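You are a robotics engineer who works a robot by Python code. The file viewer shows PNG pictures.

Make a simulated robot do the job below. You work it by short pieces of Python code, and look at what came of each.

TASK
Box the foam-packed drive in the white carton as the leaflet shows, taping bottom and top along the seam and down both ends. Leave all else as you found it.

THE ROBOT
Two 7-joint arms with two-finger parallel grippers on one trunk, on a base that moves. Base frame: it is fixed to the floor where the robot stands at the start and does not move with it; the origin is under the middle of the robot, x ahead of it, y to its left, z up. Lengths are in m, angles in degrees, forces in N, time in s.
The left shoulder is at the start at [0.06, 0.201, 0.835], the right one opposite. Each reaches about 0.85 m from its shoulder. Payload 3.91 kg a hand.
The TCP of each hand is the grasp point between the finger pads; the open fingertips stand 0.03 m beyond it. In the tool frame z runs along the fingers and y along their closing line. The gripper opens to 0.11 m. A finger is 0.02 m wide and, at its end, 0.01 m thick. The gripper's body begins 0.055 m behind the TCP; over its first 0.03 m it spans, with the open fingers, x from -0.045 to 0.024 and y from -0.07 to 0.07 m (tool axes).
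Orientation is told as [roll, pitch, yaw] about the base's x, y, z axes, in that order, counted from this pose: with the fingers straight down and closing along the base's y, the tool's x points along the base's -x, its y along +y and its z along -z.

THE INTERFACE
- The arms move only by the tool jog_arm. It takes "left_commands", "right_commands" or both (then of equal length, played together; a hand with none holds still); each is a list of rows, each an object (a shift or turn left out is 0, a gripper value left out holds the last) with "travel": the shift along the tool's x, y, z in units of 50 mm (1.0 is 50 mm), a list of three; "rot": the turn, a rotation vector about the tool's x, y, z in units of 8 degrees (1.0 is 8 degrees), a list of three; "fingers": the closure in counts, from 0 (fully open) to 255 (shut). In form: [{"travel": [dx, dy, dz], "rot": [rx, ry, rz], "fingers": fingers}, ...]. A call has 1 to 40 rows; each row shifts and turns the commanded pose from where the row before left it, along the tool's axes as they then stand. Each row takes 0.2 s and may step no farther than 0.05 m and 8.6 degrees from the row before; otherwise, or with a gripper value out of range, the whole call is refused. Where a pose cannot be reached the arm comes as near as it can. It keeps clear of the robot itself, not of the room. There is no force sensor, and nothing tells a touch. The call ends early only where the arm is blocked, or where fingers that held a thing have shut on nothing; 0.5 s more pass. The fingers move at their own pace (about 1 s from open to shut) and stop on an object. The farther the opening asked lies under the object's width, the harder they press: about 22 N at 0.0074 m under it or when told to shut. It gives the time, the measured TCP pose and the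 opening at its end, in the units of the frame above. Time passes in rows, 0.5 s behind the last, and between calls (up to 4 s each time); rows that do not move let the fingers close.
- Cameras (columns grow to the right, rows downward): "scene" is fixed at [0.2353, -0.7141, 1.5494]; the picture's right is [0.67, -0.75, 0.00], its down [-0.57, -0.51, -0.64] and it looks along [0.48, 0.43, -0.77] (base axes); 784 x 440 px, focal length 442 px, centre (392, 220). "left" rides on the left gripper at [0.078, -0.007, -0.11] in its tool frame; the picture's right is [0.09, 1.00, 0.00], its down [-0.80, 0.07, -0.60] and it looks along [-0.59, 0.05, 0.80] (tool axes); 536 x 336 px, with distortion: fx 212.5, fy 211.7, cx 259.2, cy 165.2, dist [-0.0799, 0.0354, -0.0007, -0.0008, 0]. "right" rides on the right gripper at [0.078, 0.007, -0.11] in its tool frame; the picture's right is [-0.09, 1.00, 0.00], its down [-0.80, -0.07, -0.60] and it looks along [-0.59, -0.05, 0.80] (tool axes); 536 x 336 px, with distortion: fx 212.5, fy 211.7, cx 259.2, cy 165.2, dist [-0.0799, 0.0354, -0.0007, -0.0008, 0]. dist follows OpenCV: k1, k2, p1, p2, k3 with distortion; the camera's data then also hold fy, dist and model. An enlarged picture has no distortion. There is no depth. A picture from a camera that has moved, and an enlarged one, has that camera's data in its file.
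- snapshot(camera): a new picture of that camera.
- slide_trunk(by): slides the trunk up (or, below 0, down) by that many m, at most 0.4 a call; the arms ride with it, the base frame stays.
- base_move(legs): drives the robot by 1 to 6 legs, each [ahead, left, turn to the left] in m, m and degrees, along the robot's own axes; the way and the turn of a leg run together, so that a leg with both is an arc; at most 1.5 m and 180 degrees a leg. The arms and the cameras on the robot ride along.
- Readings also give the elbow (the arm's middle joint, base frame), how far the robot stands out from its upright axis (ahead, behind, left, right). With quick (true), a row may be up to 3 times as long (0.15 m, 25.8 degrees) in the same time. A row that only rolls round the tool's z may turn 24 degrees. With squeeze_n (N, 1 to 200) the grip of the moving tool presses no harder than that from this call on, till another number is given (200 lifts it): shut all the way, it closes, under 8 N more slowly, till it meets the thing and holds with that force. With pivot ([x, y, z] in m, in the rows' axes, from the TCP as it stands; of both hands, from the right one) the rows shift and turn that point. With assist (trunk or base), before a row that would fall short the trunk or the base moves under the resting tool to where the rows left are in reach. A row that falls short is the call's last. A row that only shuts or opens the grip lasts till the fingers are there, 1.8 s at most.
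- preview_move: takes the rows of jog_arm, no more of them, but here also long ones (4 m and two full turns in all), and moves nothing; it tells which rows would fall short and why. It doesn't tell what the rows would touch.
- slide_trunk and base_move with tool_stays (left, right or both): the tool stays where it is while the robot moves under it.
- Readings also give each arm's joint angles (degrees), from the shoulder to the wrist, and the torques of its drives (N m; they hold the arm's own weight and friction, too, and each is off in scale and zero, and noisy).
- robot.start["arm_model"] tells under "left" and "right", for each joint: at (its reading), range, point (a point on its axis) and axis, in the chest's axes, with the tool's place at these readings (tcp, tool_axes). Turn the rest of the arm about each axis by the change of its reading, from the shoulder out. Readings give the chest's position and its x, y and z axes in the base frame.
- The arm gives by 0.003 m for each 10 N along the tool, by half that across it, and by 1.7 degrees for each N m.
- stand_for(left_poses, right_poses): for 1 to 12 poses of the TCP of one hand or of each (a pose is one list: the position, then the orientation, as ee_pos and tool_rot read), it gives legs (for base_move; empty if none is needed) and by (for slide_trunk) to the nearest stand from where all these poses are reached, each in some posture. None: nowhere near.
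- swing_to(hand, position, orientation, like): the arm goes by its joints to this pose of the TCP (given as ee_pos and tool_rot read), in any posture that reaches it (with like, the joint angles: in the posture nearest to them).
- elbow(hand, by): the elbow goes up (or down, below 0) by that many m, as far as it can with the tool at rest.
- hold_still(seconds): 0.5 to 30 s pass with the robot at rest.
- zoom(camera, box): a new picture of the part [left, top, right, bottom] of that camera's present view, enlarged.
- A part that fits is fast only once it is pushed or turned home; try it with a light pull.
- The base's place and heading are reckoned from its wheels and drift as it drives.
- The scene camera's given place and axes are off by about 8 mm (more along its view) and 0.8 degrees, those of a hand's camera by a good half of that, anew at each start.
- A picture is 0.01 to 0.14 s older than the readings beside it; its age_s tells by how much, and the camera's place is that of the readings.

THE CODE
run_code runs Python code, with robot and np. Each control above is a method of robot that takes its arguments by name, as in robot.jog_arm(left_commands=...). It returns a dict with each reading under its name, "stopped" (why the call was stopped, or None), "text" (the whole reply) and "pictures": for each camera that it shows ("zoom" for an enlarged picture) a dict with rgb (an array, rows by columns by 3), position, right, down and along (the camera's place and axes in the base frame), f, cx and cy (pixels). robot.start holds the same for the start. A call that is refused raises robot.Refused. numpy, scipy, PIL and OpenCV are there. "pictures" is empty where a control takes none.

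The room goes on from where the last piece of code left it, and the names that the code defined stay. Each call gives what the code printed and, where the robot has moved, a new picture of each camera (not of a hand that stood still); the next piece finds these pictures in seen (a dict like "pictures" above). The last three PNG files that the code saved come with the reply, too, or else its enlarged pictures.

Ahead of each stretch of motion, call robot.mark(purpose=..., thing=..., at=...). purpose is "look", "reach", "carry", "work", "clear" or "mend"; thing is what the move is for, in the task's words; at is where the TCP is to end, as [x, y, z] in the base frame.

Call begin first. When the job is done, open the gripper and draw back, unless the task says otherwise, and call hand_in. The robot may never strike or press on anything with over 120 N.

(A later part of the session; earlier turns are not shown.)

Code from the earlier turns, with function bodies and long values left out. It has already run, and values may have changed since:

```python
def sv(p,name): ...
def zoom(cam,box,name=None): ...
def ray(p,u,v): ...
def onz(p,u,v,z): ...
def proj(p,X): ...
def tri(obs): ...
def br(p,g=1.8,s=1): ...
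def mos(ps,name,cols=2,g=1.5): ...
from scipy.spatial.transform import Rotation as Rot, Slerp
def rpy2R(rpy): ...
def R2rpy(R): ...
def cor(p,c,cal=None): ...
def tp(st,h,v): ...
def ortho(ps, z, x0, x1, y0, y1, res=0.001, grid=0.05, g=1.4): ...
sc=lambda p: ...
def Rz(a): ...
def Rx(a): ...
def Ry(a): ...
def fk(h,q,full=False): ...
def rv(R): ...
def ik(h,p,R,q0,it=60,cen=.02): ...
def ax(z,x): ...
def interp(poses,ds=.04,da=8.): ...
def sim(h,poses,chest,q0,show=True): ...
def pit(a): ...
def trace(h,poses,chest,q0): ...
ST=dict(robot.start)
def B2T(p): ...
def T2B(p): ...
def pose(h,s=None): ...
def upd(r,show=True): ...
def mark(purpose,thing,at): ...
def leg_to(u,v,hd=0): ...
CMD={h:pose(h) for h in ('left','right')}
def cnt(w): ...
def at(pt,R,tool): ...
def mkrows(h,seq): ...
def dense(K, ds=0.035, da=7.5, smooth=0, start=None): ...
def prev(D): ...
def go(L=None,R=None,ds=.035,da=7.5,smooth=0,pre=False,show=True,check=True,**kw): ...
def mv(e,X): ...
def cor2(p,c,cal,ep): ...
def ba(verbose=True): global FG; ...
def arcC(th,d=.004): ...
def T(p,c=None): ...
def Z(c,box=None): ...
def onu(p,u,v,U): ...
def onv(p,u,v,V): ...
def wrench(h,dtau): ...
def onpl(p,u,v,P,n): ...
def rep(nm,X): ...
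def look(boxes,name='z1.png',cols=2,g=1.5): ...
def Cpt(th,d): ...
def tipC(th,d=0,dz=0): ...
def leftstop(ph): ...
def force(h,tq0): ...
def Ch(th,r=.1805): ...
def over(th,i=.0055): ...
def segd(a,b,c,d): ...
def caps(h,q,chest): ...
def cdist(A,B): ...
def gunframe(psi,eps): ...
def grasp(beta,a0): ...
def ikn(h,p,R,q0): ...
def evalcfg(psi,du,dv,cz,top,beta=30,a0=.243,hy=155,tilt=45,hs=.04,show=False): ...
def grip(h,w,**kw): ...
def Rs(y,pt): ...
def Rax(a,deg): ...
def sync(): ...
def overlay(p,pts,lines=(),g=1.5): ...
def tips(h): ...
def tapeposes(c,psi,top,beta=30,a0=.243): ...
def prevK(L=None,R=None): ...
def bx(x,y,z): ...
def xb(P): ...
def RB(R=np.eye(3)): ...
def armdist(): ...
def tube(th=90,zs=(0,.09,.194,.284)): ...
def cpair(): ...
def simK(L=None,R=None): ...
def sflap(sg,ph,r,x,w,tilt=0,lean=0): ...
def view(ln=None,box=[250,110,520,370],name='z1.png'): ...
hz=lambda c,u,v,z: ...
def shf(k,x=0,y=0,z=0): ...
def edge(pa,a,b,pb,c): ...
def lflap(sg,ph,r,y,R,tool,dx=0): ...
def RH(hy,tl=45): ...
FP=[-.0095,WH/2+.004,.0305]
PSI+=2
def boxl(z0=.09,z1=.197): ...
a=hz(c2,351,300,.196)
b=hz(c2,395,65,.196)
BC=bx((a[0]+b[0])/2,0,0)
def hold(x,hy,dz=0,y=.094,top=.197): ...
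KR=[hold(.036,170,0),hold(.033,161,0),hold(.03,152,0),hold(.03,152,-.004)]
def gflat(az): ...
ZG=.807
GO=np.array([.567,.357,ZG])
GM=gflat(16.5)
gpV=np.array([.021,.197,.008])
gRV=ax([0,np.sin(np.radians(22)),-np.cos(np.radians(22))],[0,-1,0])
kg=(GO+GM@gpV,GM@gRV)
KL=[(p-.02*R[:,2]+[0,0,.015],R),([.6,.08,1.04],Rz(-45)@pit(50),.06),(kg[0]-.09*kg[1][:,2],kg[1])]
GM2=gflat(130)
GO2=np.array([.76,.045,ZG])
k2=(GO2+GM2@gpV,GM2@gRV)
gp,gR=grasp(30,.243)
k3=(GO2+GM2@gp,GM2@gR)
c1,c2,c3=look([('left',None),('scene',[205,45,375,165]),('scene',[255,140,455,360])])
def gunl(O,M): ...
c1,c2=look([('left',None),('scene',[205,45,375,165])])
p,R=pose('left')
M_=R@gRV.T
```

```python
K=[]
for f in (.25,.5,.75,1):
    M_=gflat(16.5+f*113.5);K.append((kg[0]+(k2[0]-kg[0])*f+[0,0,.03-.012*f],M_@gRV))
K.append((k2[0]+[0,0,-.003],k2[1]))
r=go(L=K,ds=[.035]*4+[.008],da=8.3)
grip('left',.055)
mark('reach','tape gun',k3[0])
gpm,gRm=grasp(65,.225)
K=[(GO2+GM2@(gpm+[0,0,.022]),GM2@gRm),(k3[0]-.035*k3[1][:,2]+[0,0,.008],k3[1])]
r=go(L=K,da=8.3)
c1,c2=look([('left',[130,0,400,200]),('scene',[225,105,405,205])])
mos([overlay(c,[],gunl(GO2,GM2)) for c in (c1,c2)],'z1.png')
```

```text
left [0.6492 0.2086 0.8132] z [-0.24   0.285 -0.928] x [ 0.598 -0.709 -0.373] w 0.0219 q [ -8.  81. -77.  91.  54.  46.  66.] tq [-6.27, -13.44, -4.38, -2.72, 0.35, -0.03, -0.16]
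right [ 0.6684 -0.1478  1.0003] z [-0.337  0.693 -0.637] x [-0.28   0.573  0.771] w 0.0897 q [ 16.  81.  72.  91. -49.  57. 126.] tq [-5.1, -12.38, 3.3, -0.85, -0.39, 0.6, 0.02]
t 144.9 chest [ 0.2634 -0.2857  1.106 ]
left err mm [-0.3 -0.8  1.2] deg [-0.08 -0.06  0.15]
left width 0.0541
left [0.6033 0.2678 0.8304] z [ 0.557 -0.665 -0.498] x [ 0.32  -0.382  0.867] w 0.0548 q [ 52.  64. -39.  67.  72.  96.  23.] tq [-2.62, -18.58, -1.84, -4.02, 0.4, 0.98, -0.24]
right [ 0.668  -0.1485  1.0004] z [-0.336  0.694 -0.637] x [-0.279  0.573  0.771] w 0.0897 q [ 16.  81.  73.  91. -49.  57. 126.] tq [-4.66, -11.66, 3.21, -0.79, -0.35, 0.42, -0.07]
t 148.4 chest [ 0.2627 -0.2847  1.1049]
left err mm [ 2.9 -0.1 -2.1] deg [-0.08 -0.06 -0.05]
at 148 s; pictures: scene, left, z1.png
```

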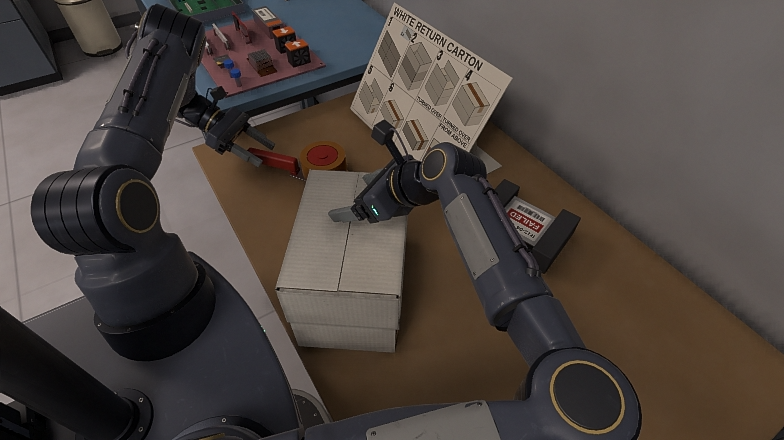

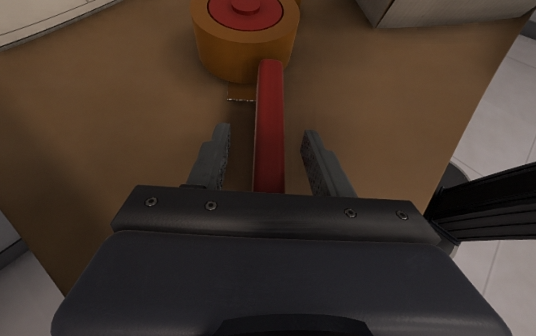

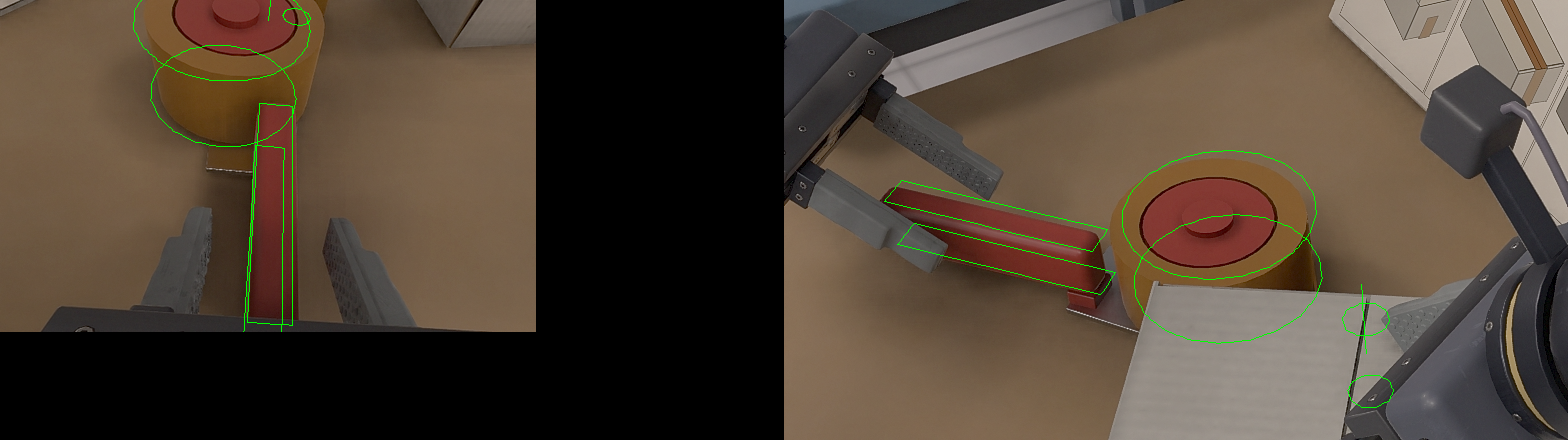

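```python
gp=np.array([.0195,.247,.003]);k3=(GO2+GM2@gp,GM2@gR)
r=go(L=[k3+(.04,)],ds=.015,show=False);grip('left',0);PICK=pose('left')
def gunpose(x,y,z,ep,roll=0):
    Gm=gunframe(PSI,ep);return bx(x,y,z)+Gm@gp,Gm@gR
gp=np.array([.026,.245,.002])
K=[(k3[0]+[0,0,.05],k3[1]),gunpose(-.1,.17,.25,45),gunpose(-.08,.02,.245,78)]
Rm=k3[1]@Rot.from_rotvec(.5*rv(k3[1].T@K[2][1])).as_matrix();M_=Rm@gR.T;K[1]=(np.array([.68,.06,1.0])+M_@gp,Rm)
D=dense({'left':K},smooth=1)['left']
print(np.round([xb(p-R@gR.T@gp) for p,R,g in D],3));simK(K)
mark('carry','tape gun',gunpose(0,-.1445,.14,85)[0])
r=go(L=K,smooth=1)
def gunnow(): p,R=pose('left');M=R@gR.T;return p-M@gp,M
c1,c2,c3=view(gunl(*gunnow()),[180,40,440,260])
```

```text
left err mm [ 0.1 -0.9 -2.3] deg [-0.19 -0.09 -0.04]
left width 0.0219
[[-0.021  0.247  0.055]
 [-0.022  0.244  0.079]
 [-0.023  0.234  0.1  ]
 [-0.025  0.223  0.118]
 [-0.03   0.213  0.135]
 [-0.035  0.205  0.15 ]
 [-0.042  0.2    0.163]
 [-0.05   0.196  0.175]
 [-0.058  0.195  0.186]
 [-0.066  0.197  0.196]
 [-0.075  0.201  0.205]
 [-0.083  0.208  0.213]
 [-0.091  0.208  0.219]
 [-0.097  0.192  0.219]
 [-0.102  0.168  0.217]
 [-0.106  0.147  0.215]
 [-0.109  0.127  0.214]
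 [-0.111  0.109  0.213]
 [-0.111  0.093  0.214]
 [-0.11   0.079  0.215]
 [-0.107  0.065  0.218]
 [-0.103  0.053  0.223]
 [-0.097  0.042  0.229]
 [-0.089  0.031  0.236]
 [-0.08   0.02   0.245]]
dist [0.261 0.259 0.258 0.258 0.257 0.257 0.258 0.258 0.253 0.258 0.268 0.244 0.211 0.181 0.157 0.141 0.135] {'left': array([-30., -19., -14., 103.,  -3.,  76., -20.]), 'right': array([ 16.,  81.,  73.,  91., -49.,  57., 126.])}
left [ 0.5887 -0.0858  1.2682] z [ 0.302 -0.445 -0.843] x [-0.758  0.424 -0.495] w 0.0219 q [-18. -18.  -6. 103.   2.  76. -25.] tq [-0.66, -0.17, 2.35, -9.32, 0.95, -0.81, -0.12]
right [ 0.6682 -0.1489  1.0004] z [-0.336  0.694 -0.637] x [-0.279  0.573  0.771] w 0.0897 q [ 16.  81.  73.  90. -49.  57. 126.] tq [-4.86, -12.25, 3.21, -0.42, -0.37, 0.32, -0.01]
t 156.0 chest [ 0.2618 -0.2846  1.1051]
left err mm [ 2.5 -0.7 -0.4] deg [-0.29 -0.32 -0.15]
at 156 s; pictures: scene, left, z1.png
```

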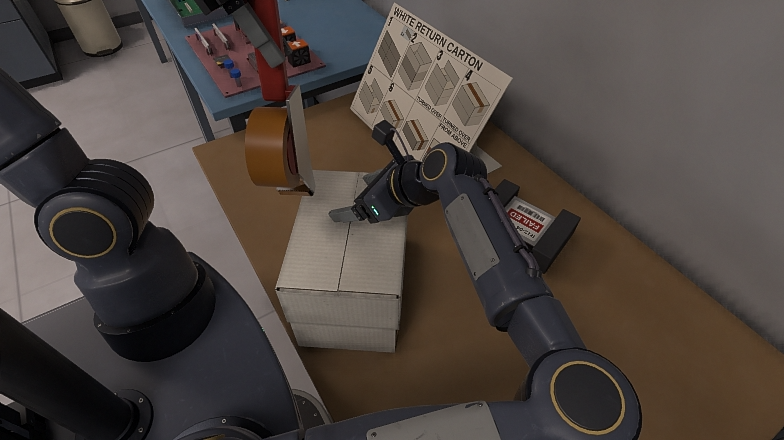

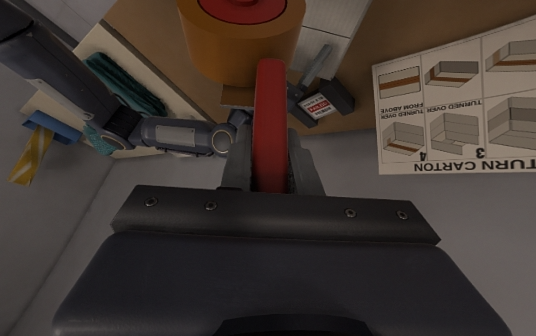

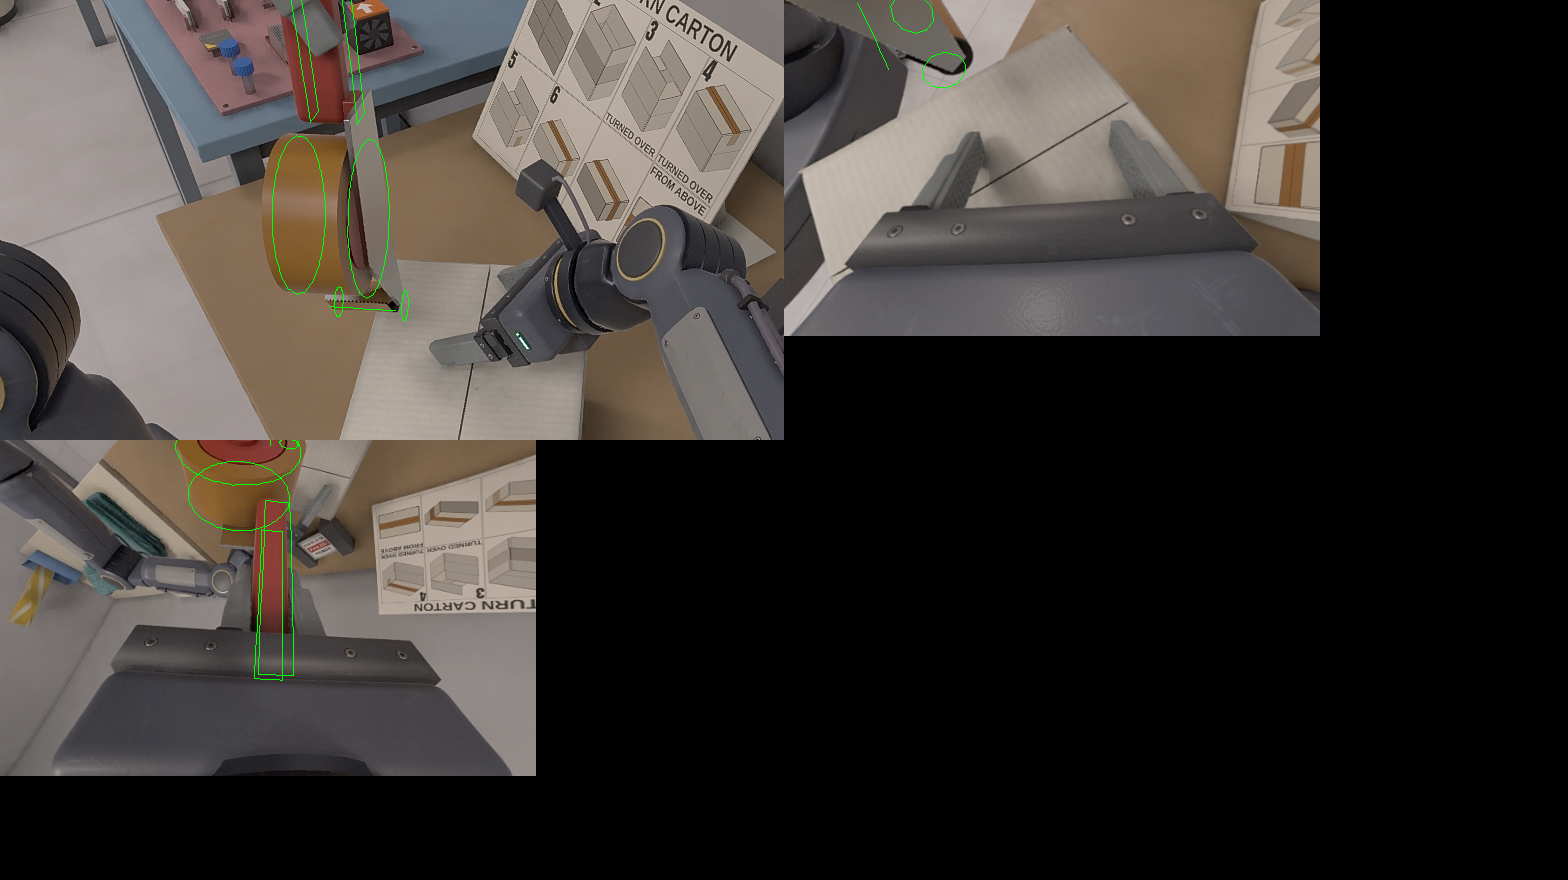

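```python
c1,c2,c3=look([('scene',[262,165,332,205]),('right',[90,10,210,85]),('scene',[235,75,335,200])],g=2)
O,M=gunnow();print(proj(c2,O-.027*M[:,2]),proj(c1,O+M@[.0248,.012,-.026]),proj(c1,O+M@[.0248,.012,.026]))
```

```text
[320.5433 270.6753] [555.6241 333.7053] [191.826  312.7518]
at 156 s; pictures: z1.png
```

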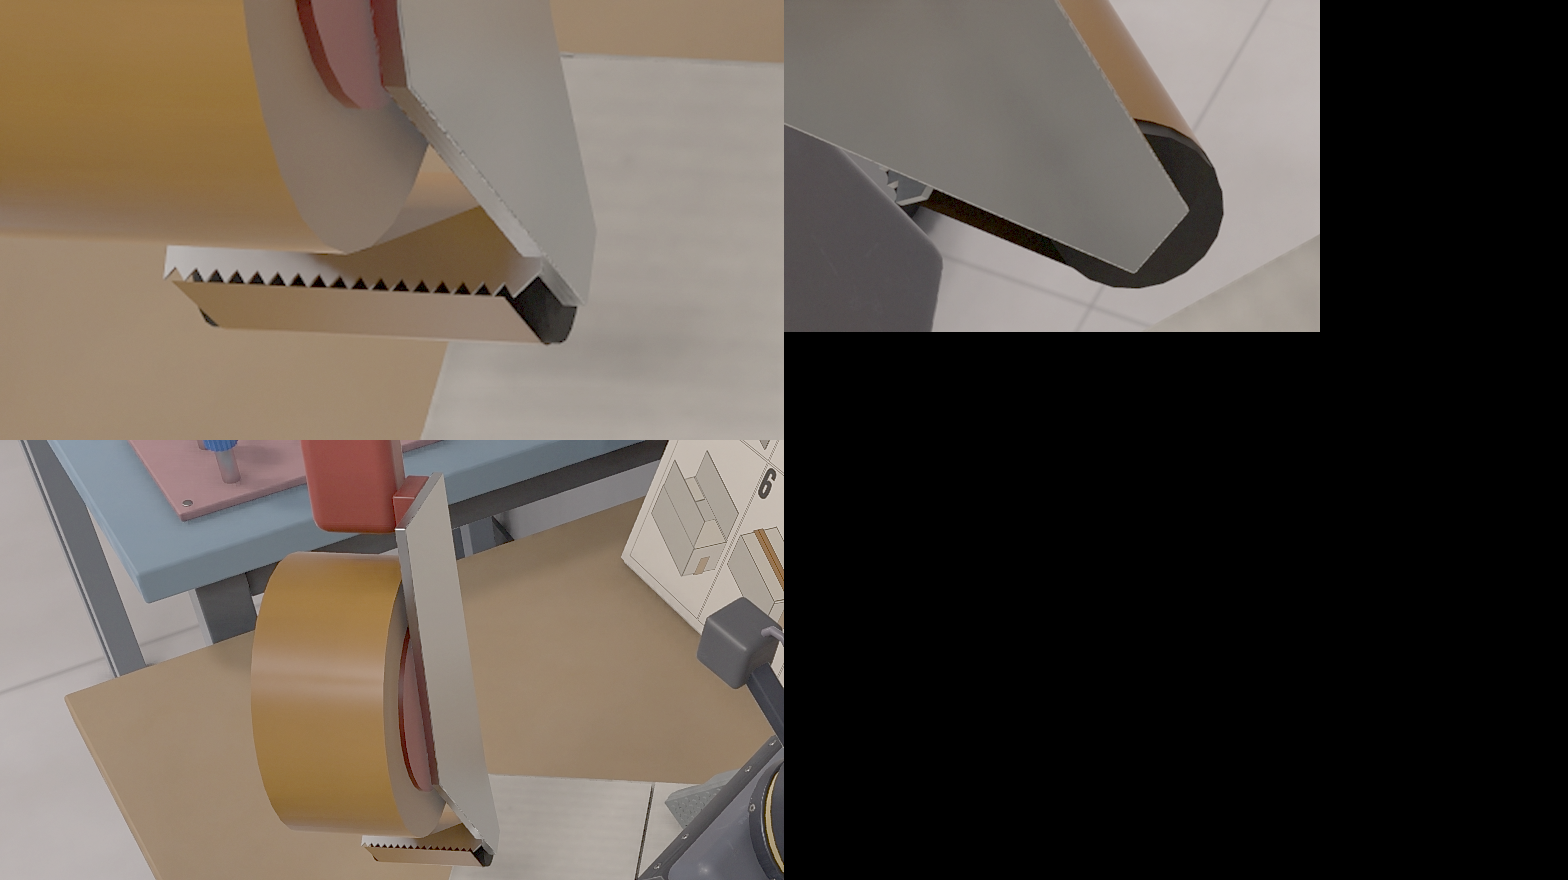

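```python
gf=lambda X:M.T@(X-O)
X,e=tri([(c1,586,303),(c2,351,271)]);print('plate corner',gf(X),e);cpl=gf(X)[2]
for uv in ((354,206),(439,200),(345,289),(113,206)): print(uv,gf(onpl(c2,*uv,O+M[:,2]*(cpl+.003),M[:,2])))
for uv in ((218,326),(540,341)): print('tape edge',gf(onpl(c1,*uv,O+M@[.01,0,0],M[:,0])))
for uv in ((165,281),(505,297)): print('blade',gf(onpl(c1,*uv,O+M@[.023,0,0],M[:,0])))
c4=Z('left',[160,0,340,113]);mos([overlay(c4,[],gunl(O,M))],'z1.png',1)
```

```text
plate corner [-0.0045 -0.0037 -0.0234] [0.0010956480061300295, 0.001095648006130129]
(354, 206) [-0.0081  0.0021 -0.0204]
(439, 200) [-0.0199 -0.0012 -0.0204]
(345, 289) [-0.0028 -0.0108 -0.0204]
(113, 206) [ 0.0186  0.012  -0.0204]
tape edge [ 0.01   -0.0004  0.028 ]
tape edge [ 0.01    0.0002 -0.0194]
blade [0.023  0.016  0.0298]
blade [ 0.023   0.0166 -0.0189]
at 156 s; pictures: z1.png
```

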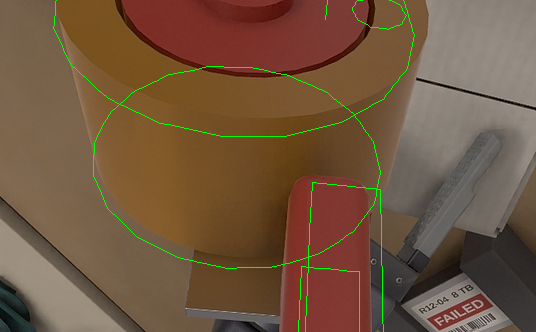

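```python
gp=np.array([.034,.243,-.0025])
def gunl(O,M):
    ln=[];W=lambda b,a,c:O+M@[b,a,c]
    for (cb,ca_,rr,hc,n) in ((0,0,.0125,.026,10),(.0593,.106,.0535,.024,20)):
        t=np.linspace(0,2*np.pi,n+1)
        for c in (-hc,hc): ln+=[(W(cb+rr*np.cos(a),ca_+rr*np.sin(a),c),W(cb+rr*np.cos(b),ca_+rr*np.sin(b),c)) for a,b in zip(t[:-1],t[1:])]
    return ln+[(W(.0267,.01,-.026),W(.0267,.01,.026))]
K=[gunpose(-.06,-.1,.24,84),gunpose(-.01,-.165,.225,85),gunpose(0,-.165,.17,85),gunpose(0,-.156,.138,85)]
simK(K+[gunpose(0,-.14,.2,90),gunpose(0,-.1,.21,95)])
mark('carry','tape gun',K[-1][0])
r=go(L=K,R=[hold(.03,152,-.006),None,None,None],smooth=1,ds=[.035,.035,.03,.015]);print(cpair())
c1,c2,c3=view(boxl(),[200,190,460,400])
```

```text
dist [0.129 0.133 0.145 0.163 0.165 0.151 0.135 0.122 0.114 0.12  0.129 0.126] {'left': array([-22.,  -1.,  42., 112., -29.,  64.,  34.]), 'right': array([ 16.,  81.,  73.,  90., -49.,  57., 126.])}
left [ 0.5284 -0.3088  1.1599] z [ 0.358 -0.361 -0.861] x [-0.725  0.474 -0.5  ] w 0.0219 q [-23.   0.  36. 123. -23.  45.  34.] tq [-1.28, -3.69, 0.92, -10.33, -0.06, -1.02, -0.18]
right [ 0.666  -0.148   0.9988] z [-0.336  0.695 -0.636] x [-0.278  0.572  0.772] w 0.0897 q [ 16.  81.  72.  91. -48.  57. 126.] tq [-4.48, -11.28, 1.68, -0.56, -0.8, 0.82, -0.02]
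t 159.0 chest [ 0.2624 -0.2863  1.1055]
left err mm [-0.3 -0.8 -1.6] deg [-0.31  0.05 -0.2 ]
right err mm [-2.9  0.6  2.4] deg [ 0.48  0.16 -0.13]
[(np.float64(0.114), 5, 1), (np.float64(0.126), 5, 3), (np.float64(0.132), 5, 2)]
at 159 s; pictures: scene, left, z1.png
```

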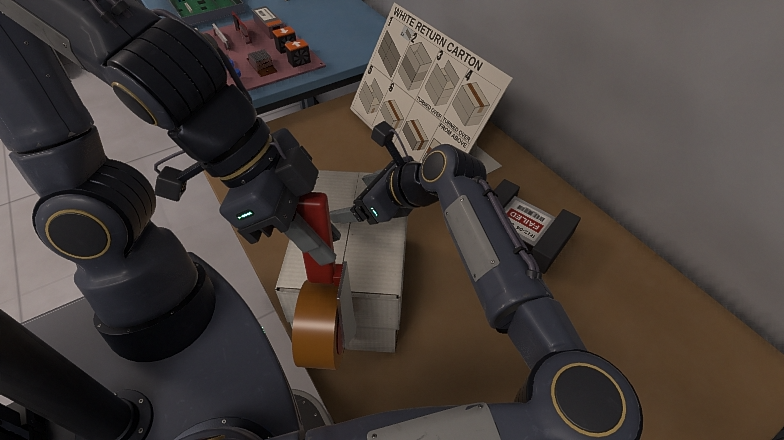

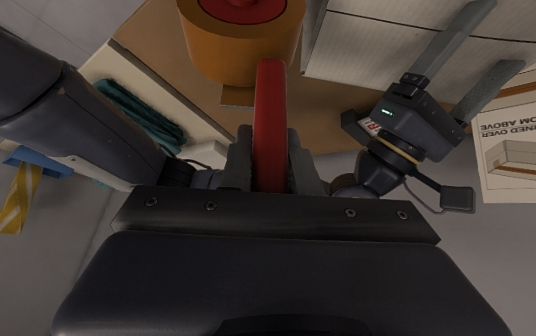

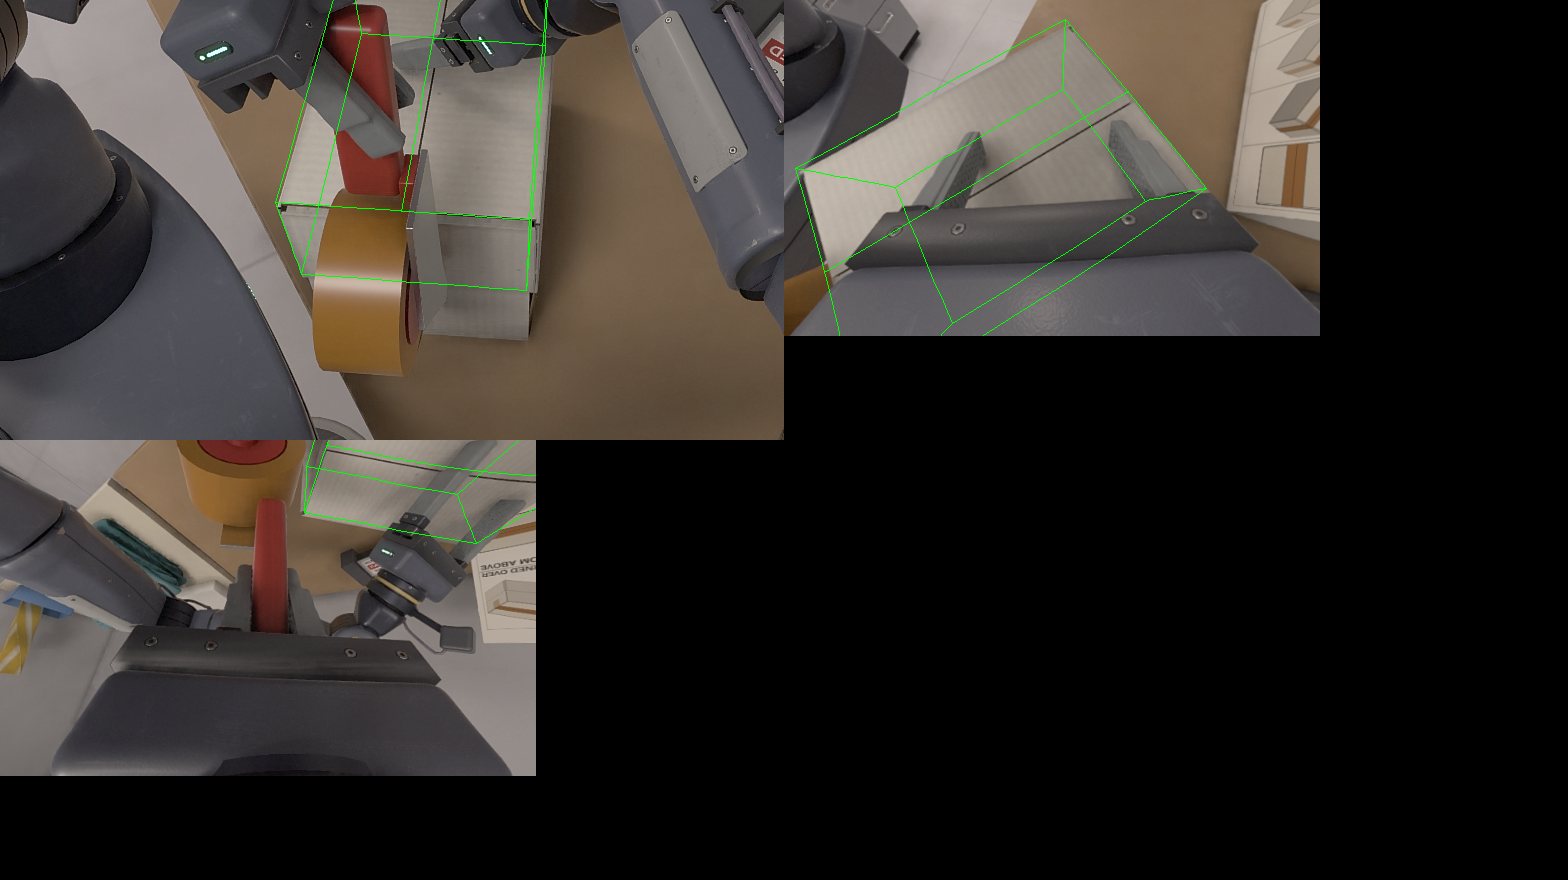

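```python
print('wall',hz(c1,277,207,.193),hz(c1,538,225,.193),'seam',hz(c1,419,148,.196))
def gstat():
    O,M=gunnow();print('roller',xb(O),'w',ST['left_gripper_width'],'tqL',ST['left_joint torques'],'tqR',ST['right_joint torques'])
gstat();XS=.002
mark('work','tape',gunpose(XS,-.141,.138,85)[0])
r=go(L=[gunpose(XS,-.140,.138,85)],ds=.005,show=False);gstat()
c1,c2,c3=view(boxl(),[265,260,425,380])
```

```text
wall [-0.0891 -0.1302  0.193 ] [ 0.096  -0.1302  0.193 ] seam [ 0.0041 -0.0739  0.196 ]
roller [ 0.0008 -0.158   0.1363] w 0.0219 tqL [-1.28, -3.69, 0.92, -10.33, -0.06, -1.02, -0.18] tqR [-4.48, -11.28, 1.68, -0.56, -0.8, 0.82, -0.02]
left err mm [ 0.  -1.8 -0.1] deg [-0.66  0.63  0.06]
roller [ 0.0026 -0.1453  0.1377] w 0.0219 tqL [-0.63, -4.18, 0.55, -10.11, -0.7, -0.89, -0.31] tqR [-4.5, -11.26, 1.92, -0.51, -0.79, 0.84, -0.07]
at 160 s; pictures: scene, left, z1.png
```

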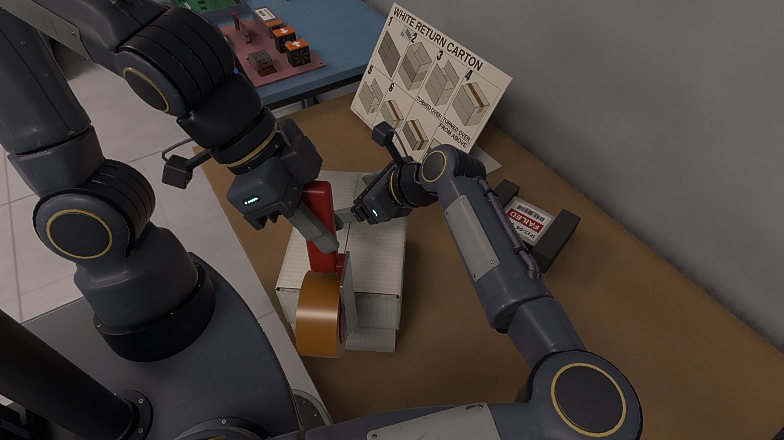

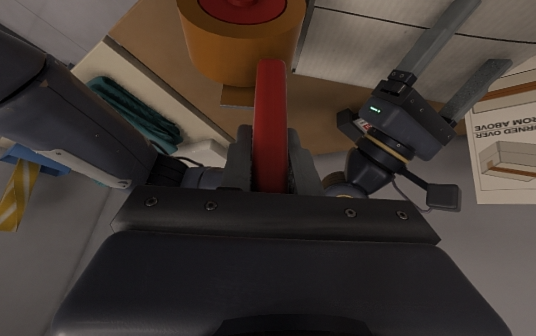

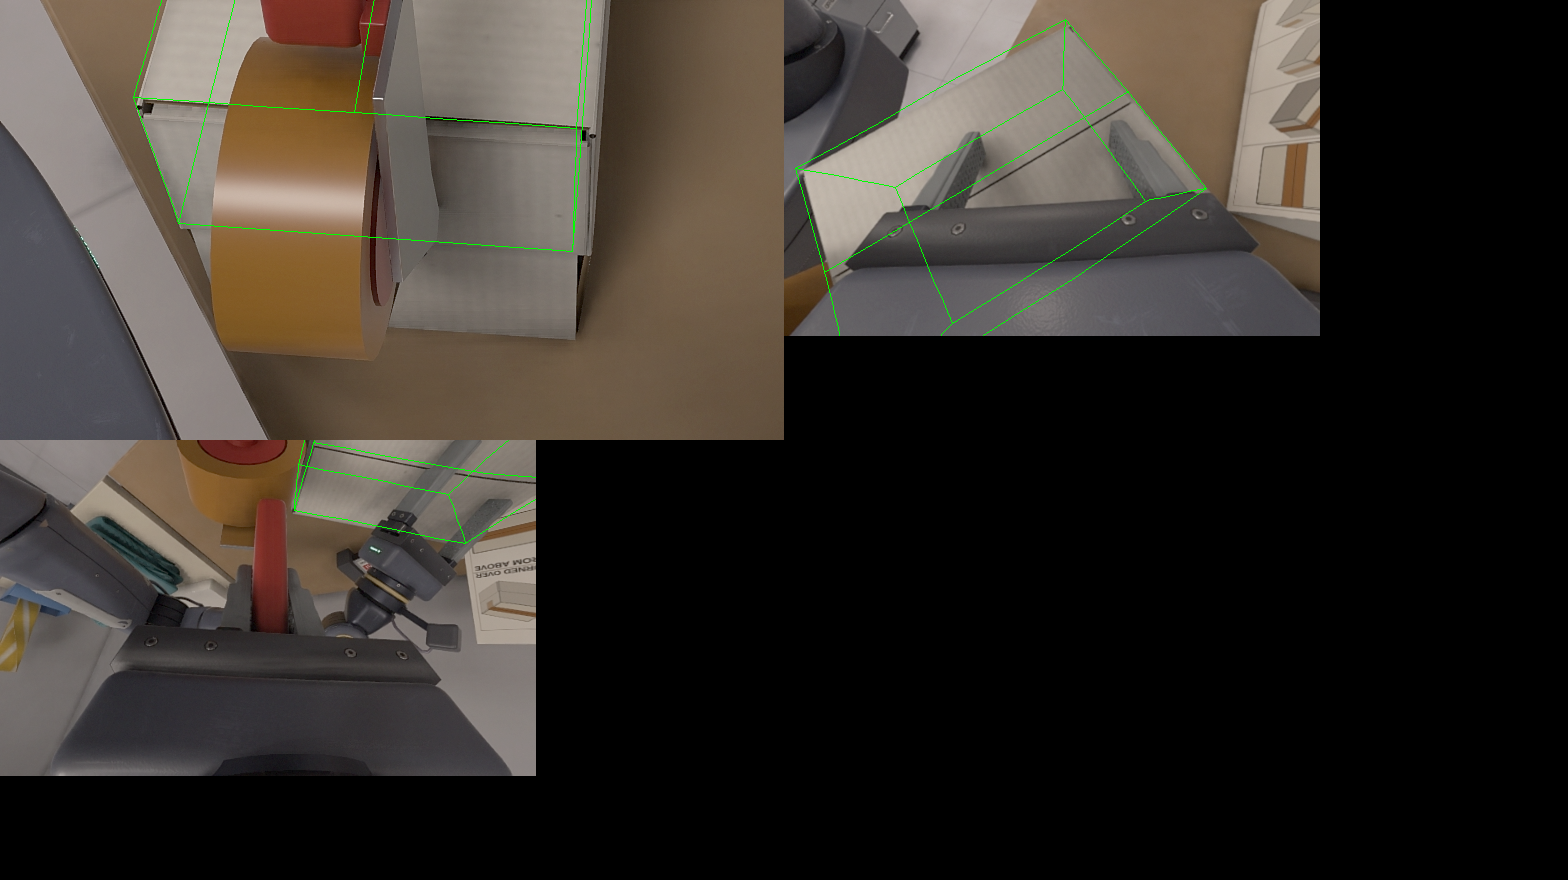

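```python
def fest(tq0,h='left',P=None):
    ch=B2T(ST['chest position']);pp,RR_,pts,axs=fk(h,ST[h+'_joint angles'],True);P=gunnow()[0] if P is None else P
    J=np.cross(axs,P-ch-pts);w=1/np.array([.6,.8,.5,.5,.15,.15,.06]);d=np.array(ST[h+'_joint torques'])-tq0
    return Rz(-PSI)@-np.linalg.lstsq(J*w[:,None],d*w,rcond=None)[0]
TQ0=np.array([-1.28,-3.69,.92,-10.33,-.06,-1.02,-.18]);print(fest(TQ0))
XS=.003
r=go(L=[gunpose(XS,-.132,.138,85)],ds=.004,show=False);gstat();print(fest(TQ0))
r=go(L=[gunpose(XS,-.132,.17,86)],ds=.008,show=False);gstat();print(fest(TQ0))
c1,c2,c3=view(boxl(),[265,260,425,380])
```

```text
[-0.5606 -1.3518  0.71  ]
left err mm [ 0.4 -2.4  0.3] deg [-1.61  1.23  0.11]
roller [ 0.0045 -0.1424  0.138 ] w 0.0222 tqL [-0.79, -3.6, 0.67, -9.48, -1.09, -0.34, -0.63] tqR [-4.65, -11.28, 1.9, -0.58, -0.83, 0.97, -0.08]
[ 0.0796 -3.1873  1.1408]
left err mm [-1.5 -2.1 -0.9] deg [-1.45  1.09  0.11]
roller [ 0.0028 -0.1423  0.1687] w 0.0222 tqL [-0.77, -4.26, -0.09, -9.57, -1.42, -0.3, -0.63] tqR [-4.6, -11.36, 1.91, -0.34, -0.89, 0.76, -0.05]
[ 0.0703 -3.6489  0.6187]
at 163 s; pictures: scene, left, z1.png
```

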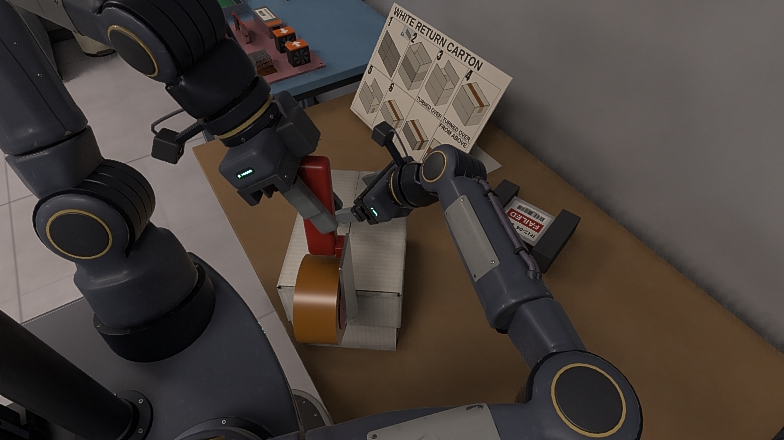

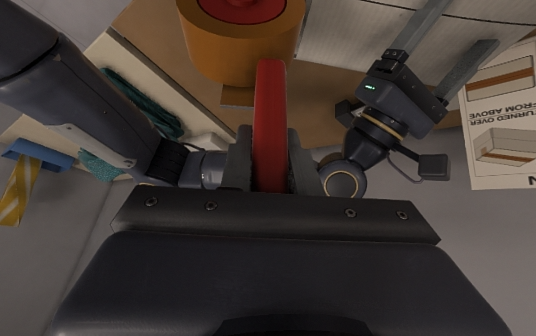

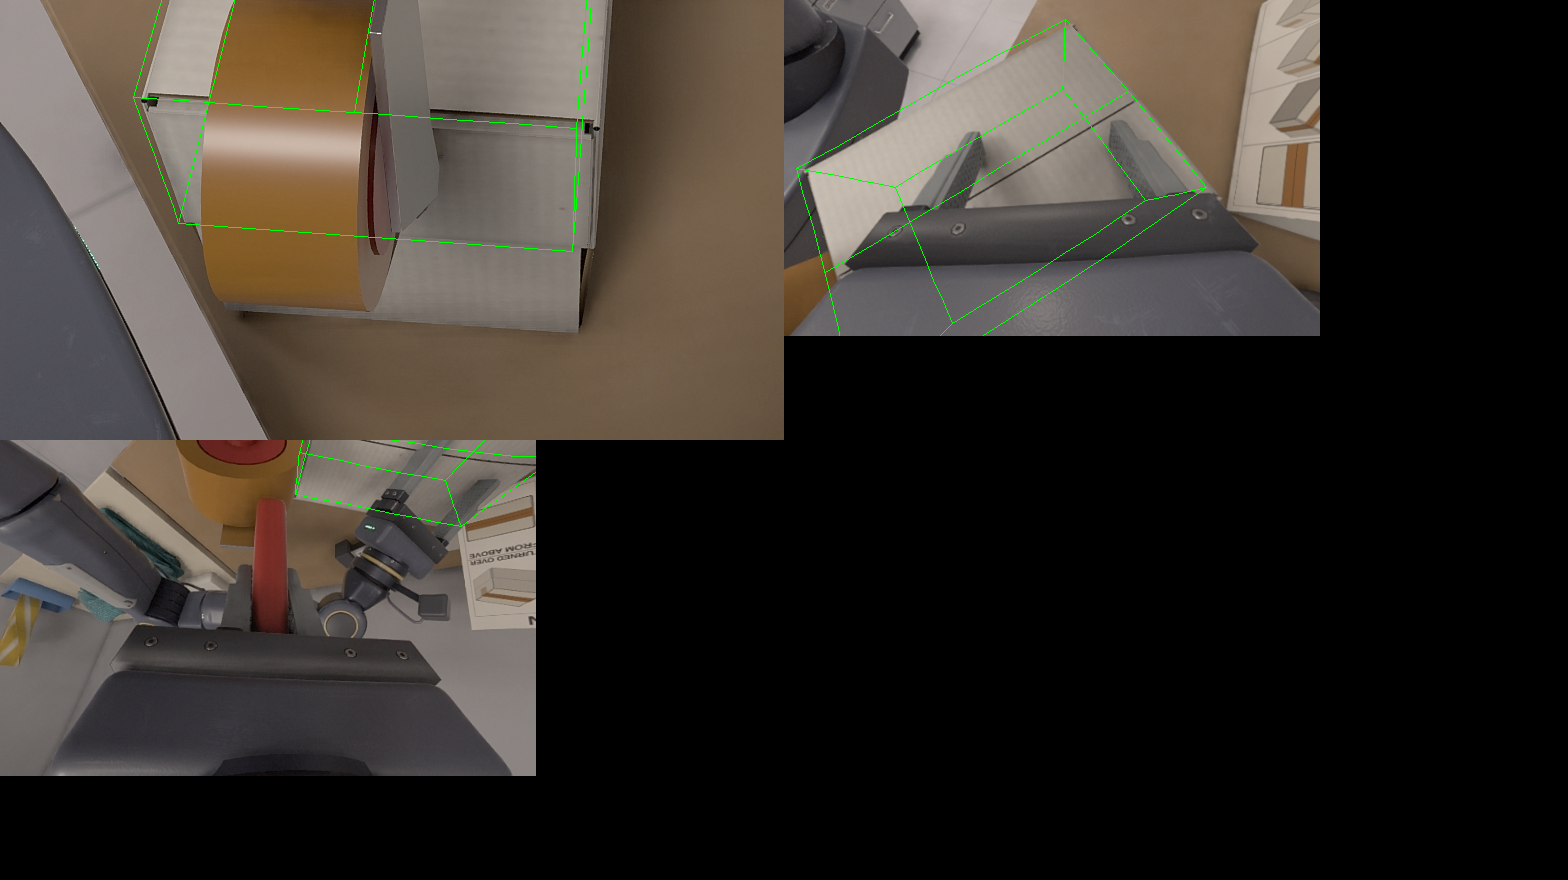

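```python
XS=.005
K=[gunpose(XS,y,z,ep) for y,z,ep in ((-.132,.188,88),(-.131,.196,89),(-.127,.201,90),(-.12,.203,90),(-.11,.203,90),(-.097,.203,90))]
r=go(L=K,ds=.008,show=False);gstat();print(fest(TQ0),cpair())
c1,c2,c3=view(None,[265,250,425,370])
```

```text
left err mm [-0.   0.2  2.6] deg [-0.31 -0.27 -0.1 ]
roller [ 0.0066 -0.0972  0.2055] w 0.0216 tqL [-0.11, -0.48, 0.13, -7.57, -0.15, -0.16, -0.08] tqR [-4.59, -11.27, 1.56, -0.47, -0.86, 0.86, -0.05]
[-0.0196 -1.1033  7.8147] [(np.float64(0.115), 5, 1), (np.float64(0.124), 5, 2), (np.float64(0.138), 5, 4)]
at 165 s; pictures: scene, left, z1.png
```

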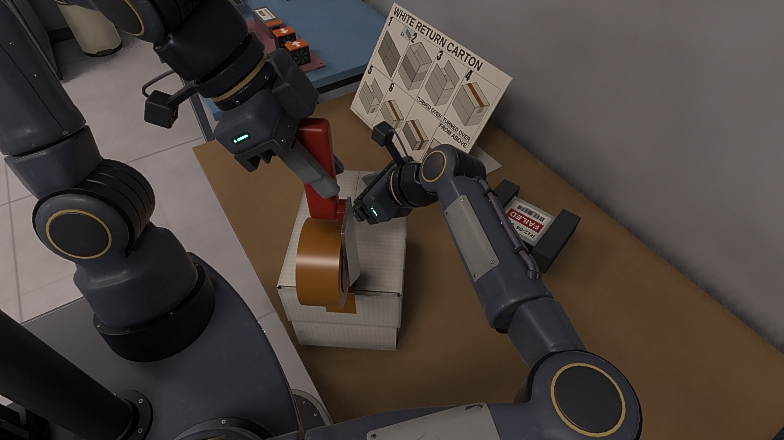

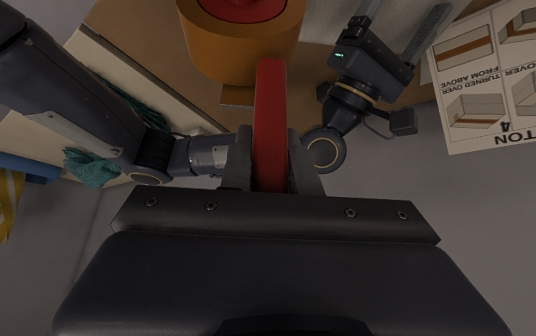

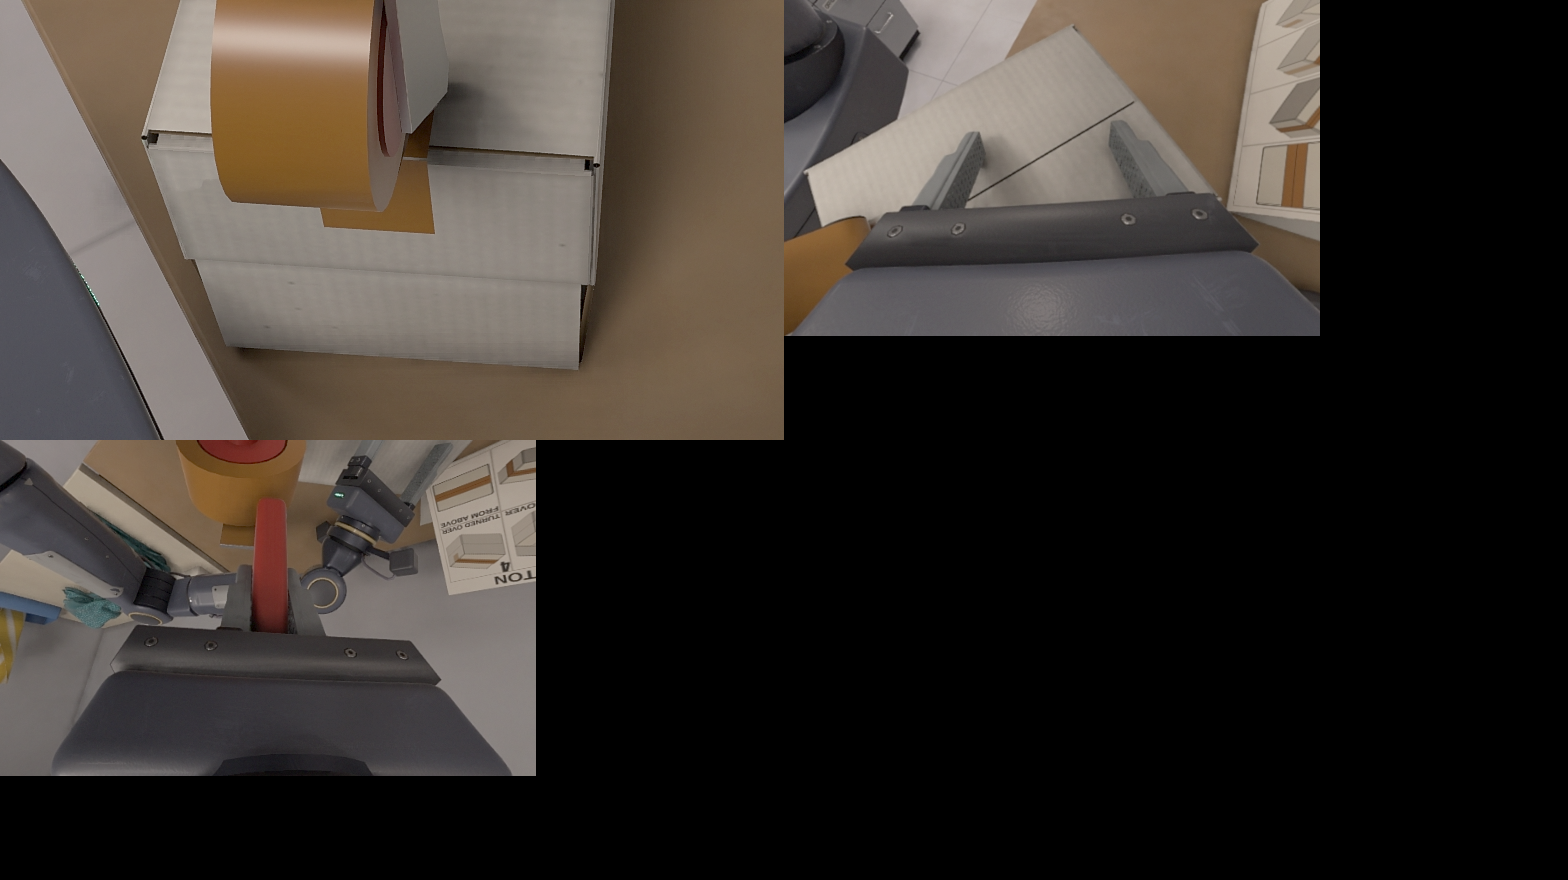

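```python
p,R=pose('right');print(np.round([xb(p+R@t) for t in ([.012,-.075,-.04],[-.012,-.075,-.04],[.024,-.07,-.055],[.024,-.07,-.1],[.01,-.06,0])],3))
print('box',hz(c1,144,137,.193),hz(c1,597,165,.193),'tape',xb(onpl(c1,324,227,bx(0,-.13,0),Rz(PSI)[:,1])),xb(onpl(c1,435,234,bx(0,-.13,0),Rz(PSI)[:,1])))
XS=.0055
KL=[gunpose(XS,-.086,.203,90),None,gunpose(XS,-.07,.203,90),gunpose(XS,-.05,.203,88),gunpose(XS,-.04,.203,87)]
KR=[None,hold(.032,154,.001),hold(.05,168,.003),hold(.066,177,.002),hold(.066,177,-.007)]
r=go(L=KL,R=KR,ds=.011,show=False);gstat();print(cpair())
c1,c2,c3=view(None,[255,140,455,360])
```

```text
[[ 0.005 -0.036  0.255]
 [ 0.018 -0.043  0.236]
 [ 0.011 -0.033  0.274]
 [ 0.041 -0.05   0.302]
 [-0.014 -0.008  0.228]]
box [-0.0864 -0.1276  0.193 ] [ 0.0975 -0.1261  0.193 ] tape [-0.0186 -0.13    0.1325] [ 0.0296 -0.13    0.1333]
left err mm [-1.1 -0.1  2.6] deg [-0.28 -0.35  0.1 ]
right err mm [-1.7 -0.   4.2] deg [ 0.43  0.43 -0.03]
roller [ 0.0066 -0.0408  0.2055] w 0.0216 tqL [-0.08, -0.36, 0.41, -6.5, -0.16, -0.08, -0.21] tqR [-5.22, -12.05, 1.93, -0.35, -1.12, 0.27, -0.09]
[(np.float64(0.123), 5, 4), (np.float64(0.161), 5, 2), (np.float64(0.162), 5, 3)]
at 168 s; pictures: scene, right, left, z1.png
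```

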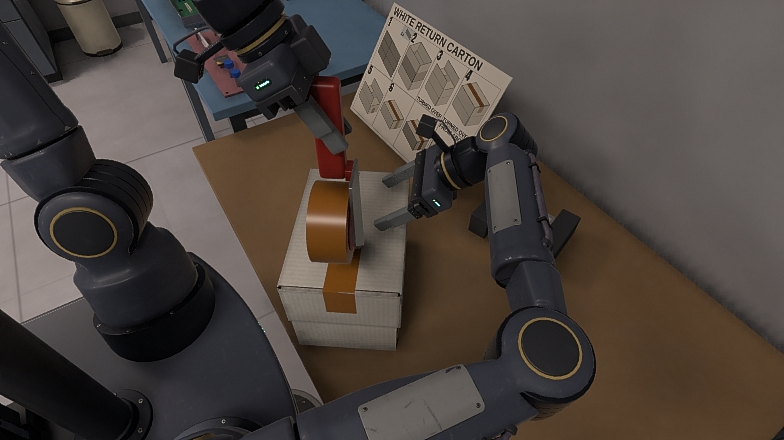

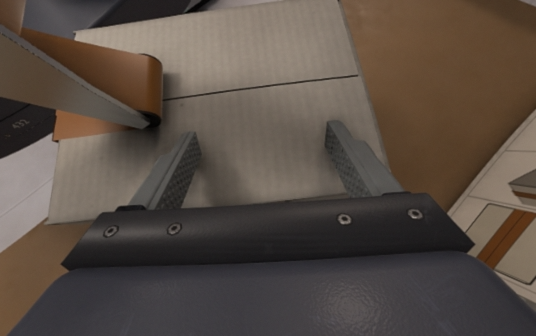

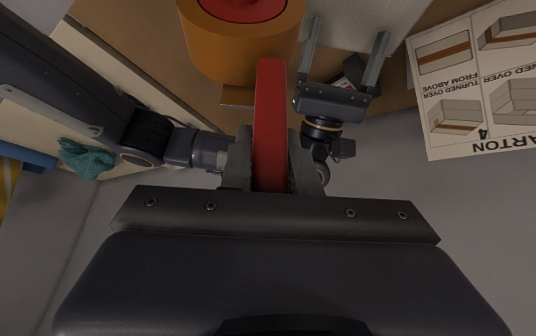

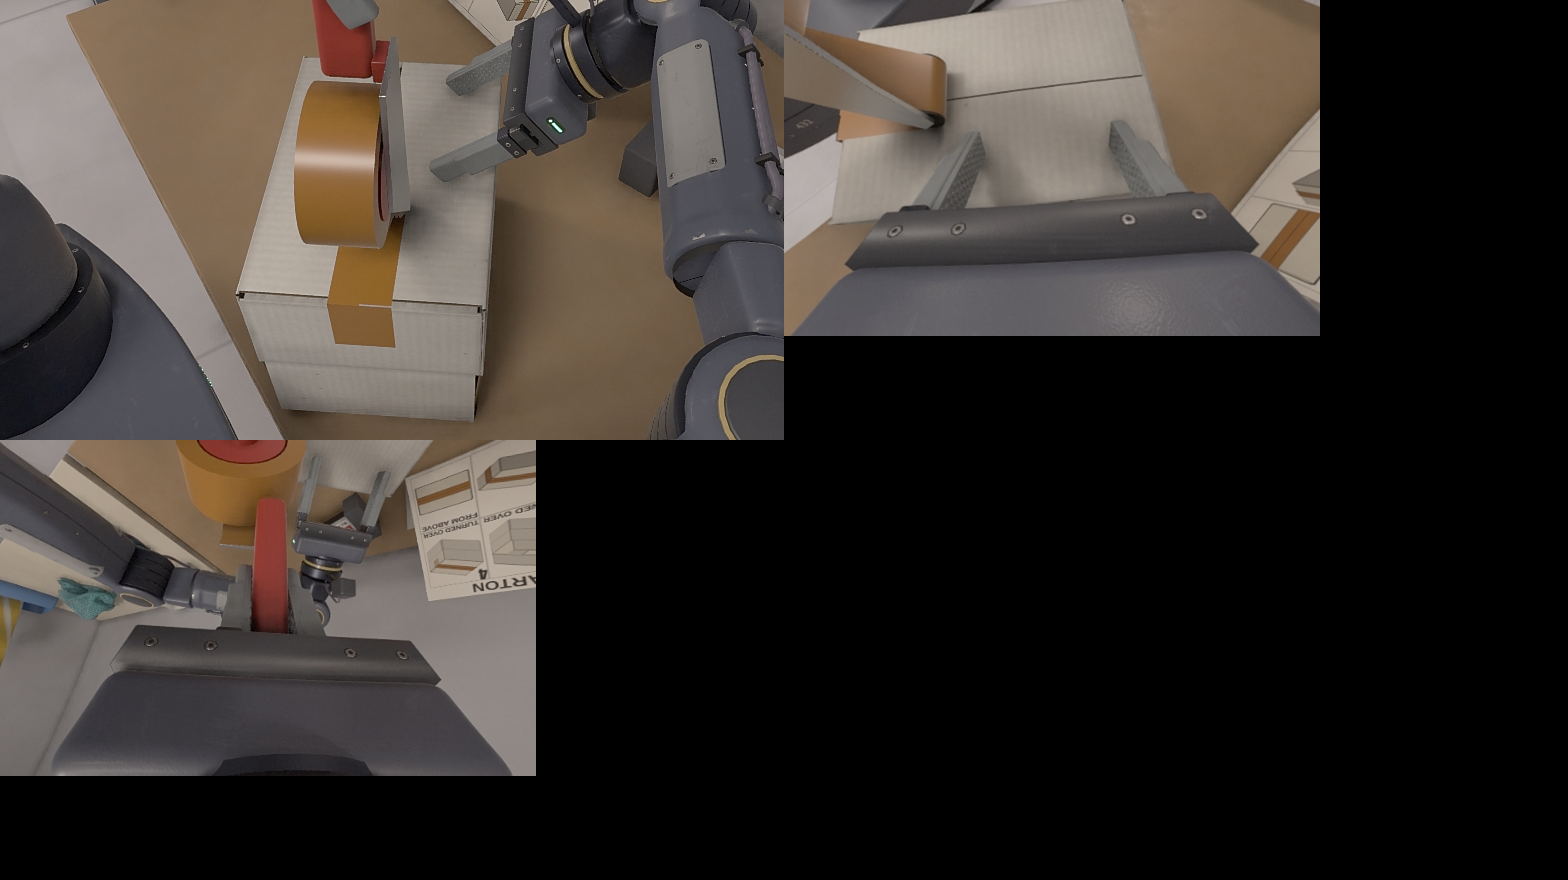

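```python
def gpress(x,y,z,ep,F):
    e=np.radians(ep+8);a=np.array([np.cos(e),np.sin(e)]);b=np.array([-a[1],a[0]]);F=np.array(F,float)
    d=.00033*a*(a@F)+.0027*b*(b@F);return gunpose(x,y-d[0],z-d[1],ep)
RRo=.0125
def finish(xs,top,yw,depth,y0,ew=32):
    K=[gpress(xs,y,top+RRo,ep,(-1,f)) for y,ep,f in ((0,78,7),(.03,68,6.5),(.06,57,6),(.09,45,5),(yw-.012,ew+2,4.5)) if y>y0]
    for eta in (80,60,40,20,0):
        n=np.array([np.cos(np.radians(eta)),np.sin(np.radians(eta))]);c=np.array([yw-.006,top-.006])+(RRo+.006)*n
        K.append(gpress(xs,c[0],c[1],ew,4.2*n+[-n[1],n[0]]))
    return K+[gpress(xs,yw+RRo,top-depth,ew,(4,1))]
print(hz(c3,163,100,.194),hz(c3,357,77,.194))
K=finish(.0055,.193,.134,.078,-.04);simK(K)
mark('work','tape',K[-1][0])
r=go(L=K[:5],ds=.016,da=6,show=False);gstat();c0=Z('right')
r=go(L=K[5:],ds=.009,show=False);gstat()
c1,c2,c3=view(None,[255,60,495,360]);br(c0).save('z2.png')
```

```text
[ 0.287 -0.296  0.194] [0.1471 0.0993 0.194 ]
dist [0.099 0.087 0.084 0.092 0.106 0.128 0.152 0.178 0.193 0.213 0.223 0.226 0.227 0.227 0.225 0.219 0.218] {'left': array([ 41.,  63.,  36.,  31.,   8., 108., -35.]), 'right': array([  8.,  87.,  75.,  63., -42.,  90.,  96.])}
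left err mm [-2.   1.5 -1.9] deg [-2.02  1.21 -0.05]
roller [0.0035 0.1222 0.2026] w 0.0219 tqL [-5.41, -18.06, -0.01, -7.2, -0.22, -0.77, -0.81] tqR [-5.02, -12.35, 1.53, 0.15, -1.27, 0.09, -0.08]
left err mm [ 2.   1.5 -0.3] deg [ 0.74 -0.68 -0.2 ]
roller [0.0059 0.1476 0.1144] w 0.022 tqL [-6.69, -20.29, 4.13, -3.52, 2.07, 1.11, 0.28] tqR [-4.99, -12.23, 1.32, -0.31, -1.38, 0.15, -0.08]
at 177 s; pictures: scene, left, z1.png, z2.png
```

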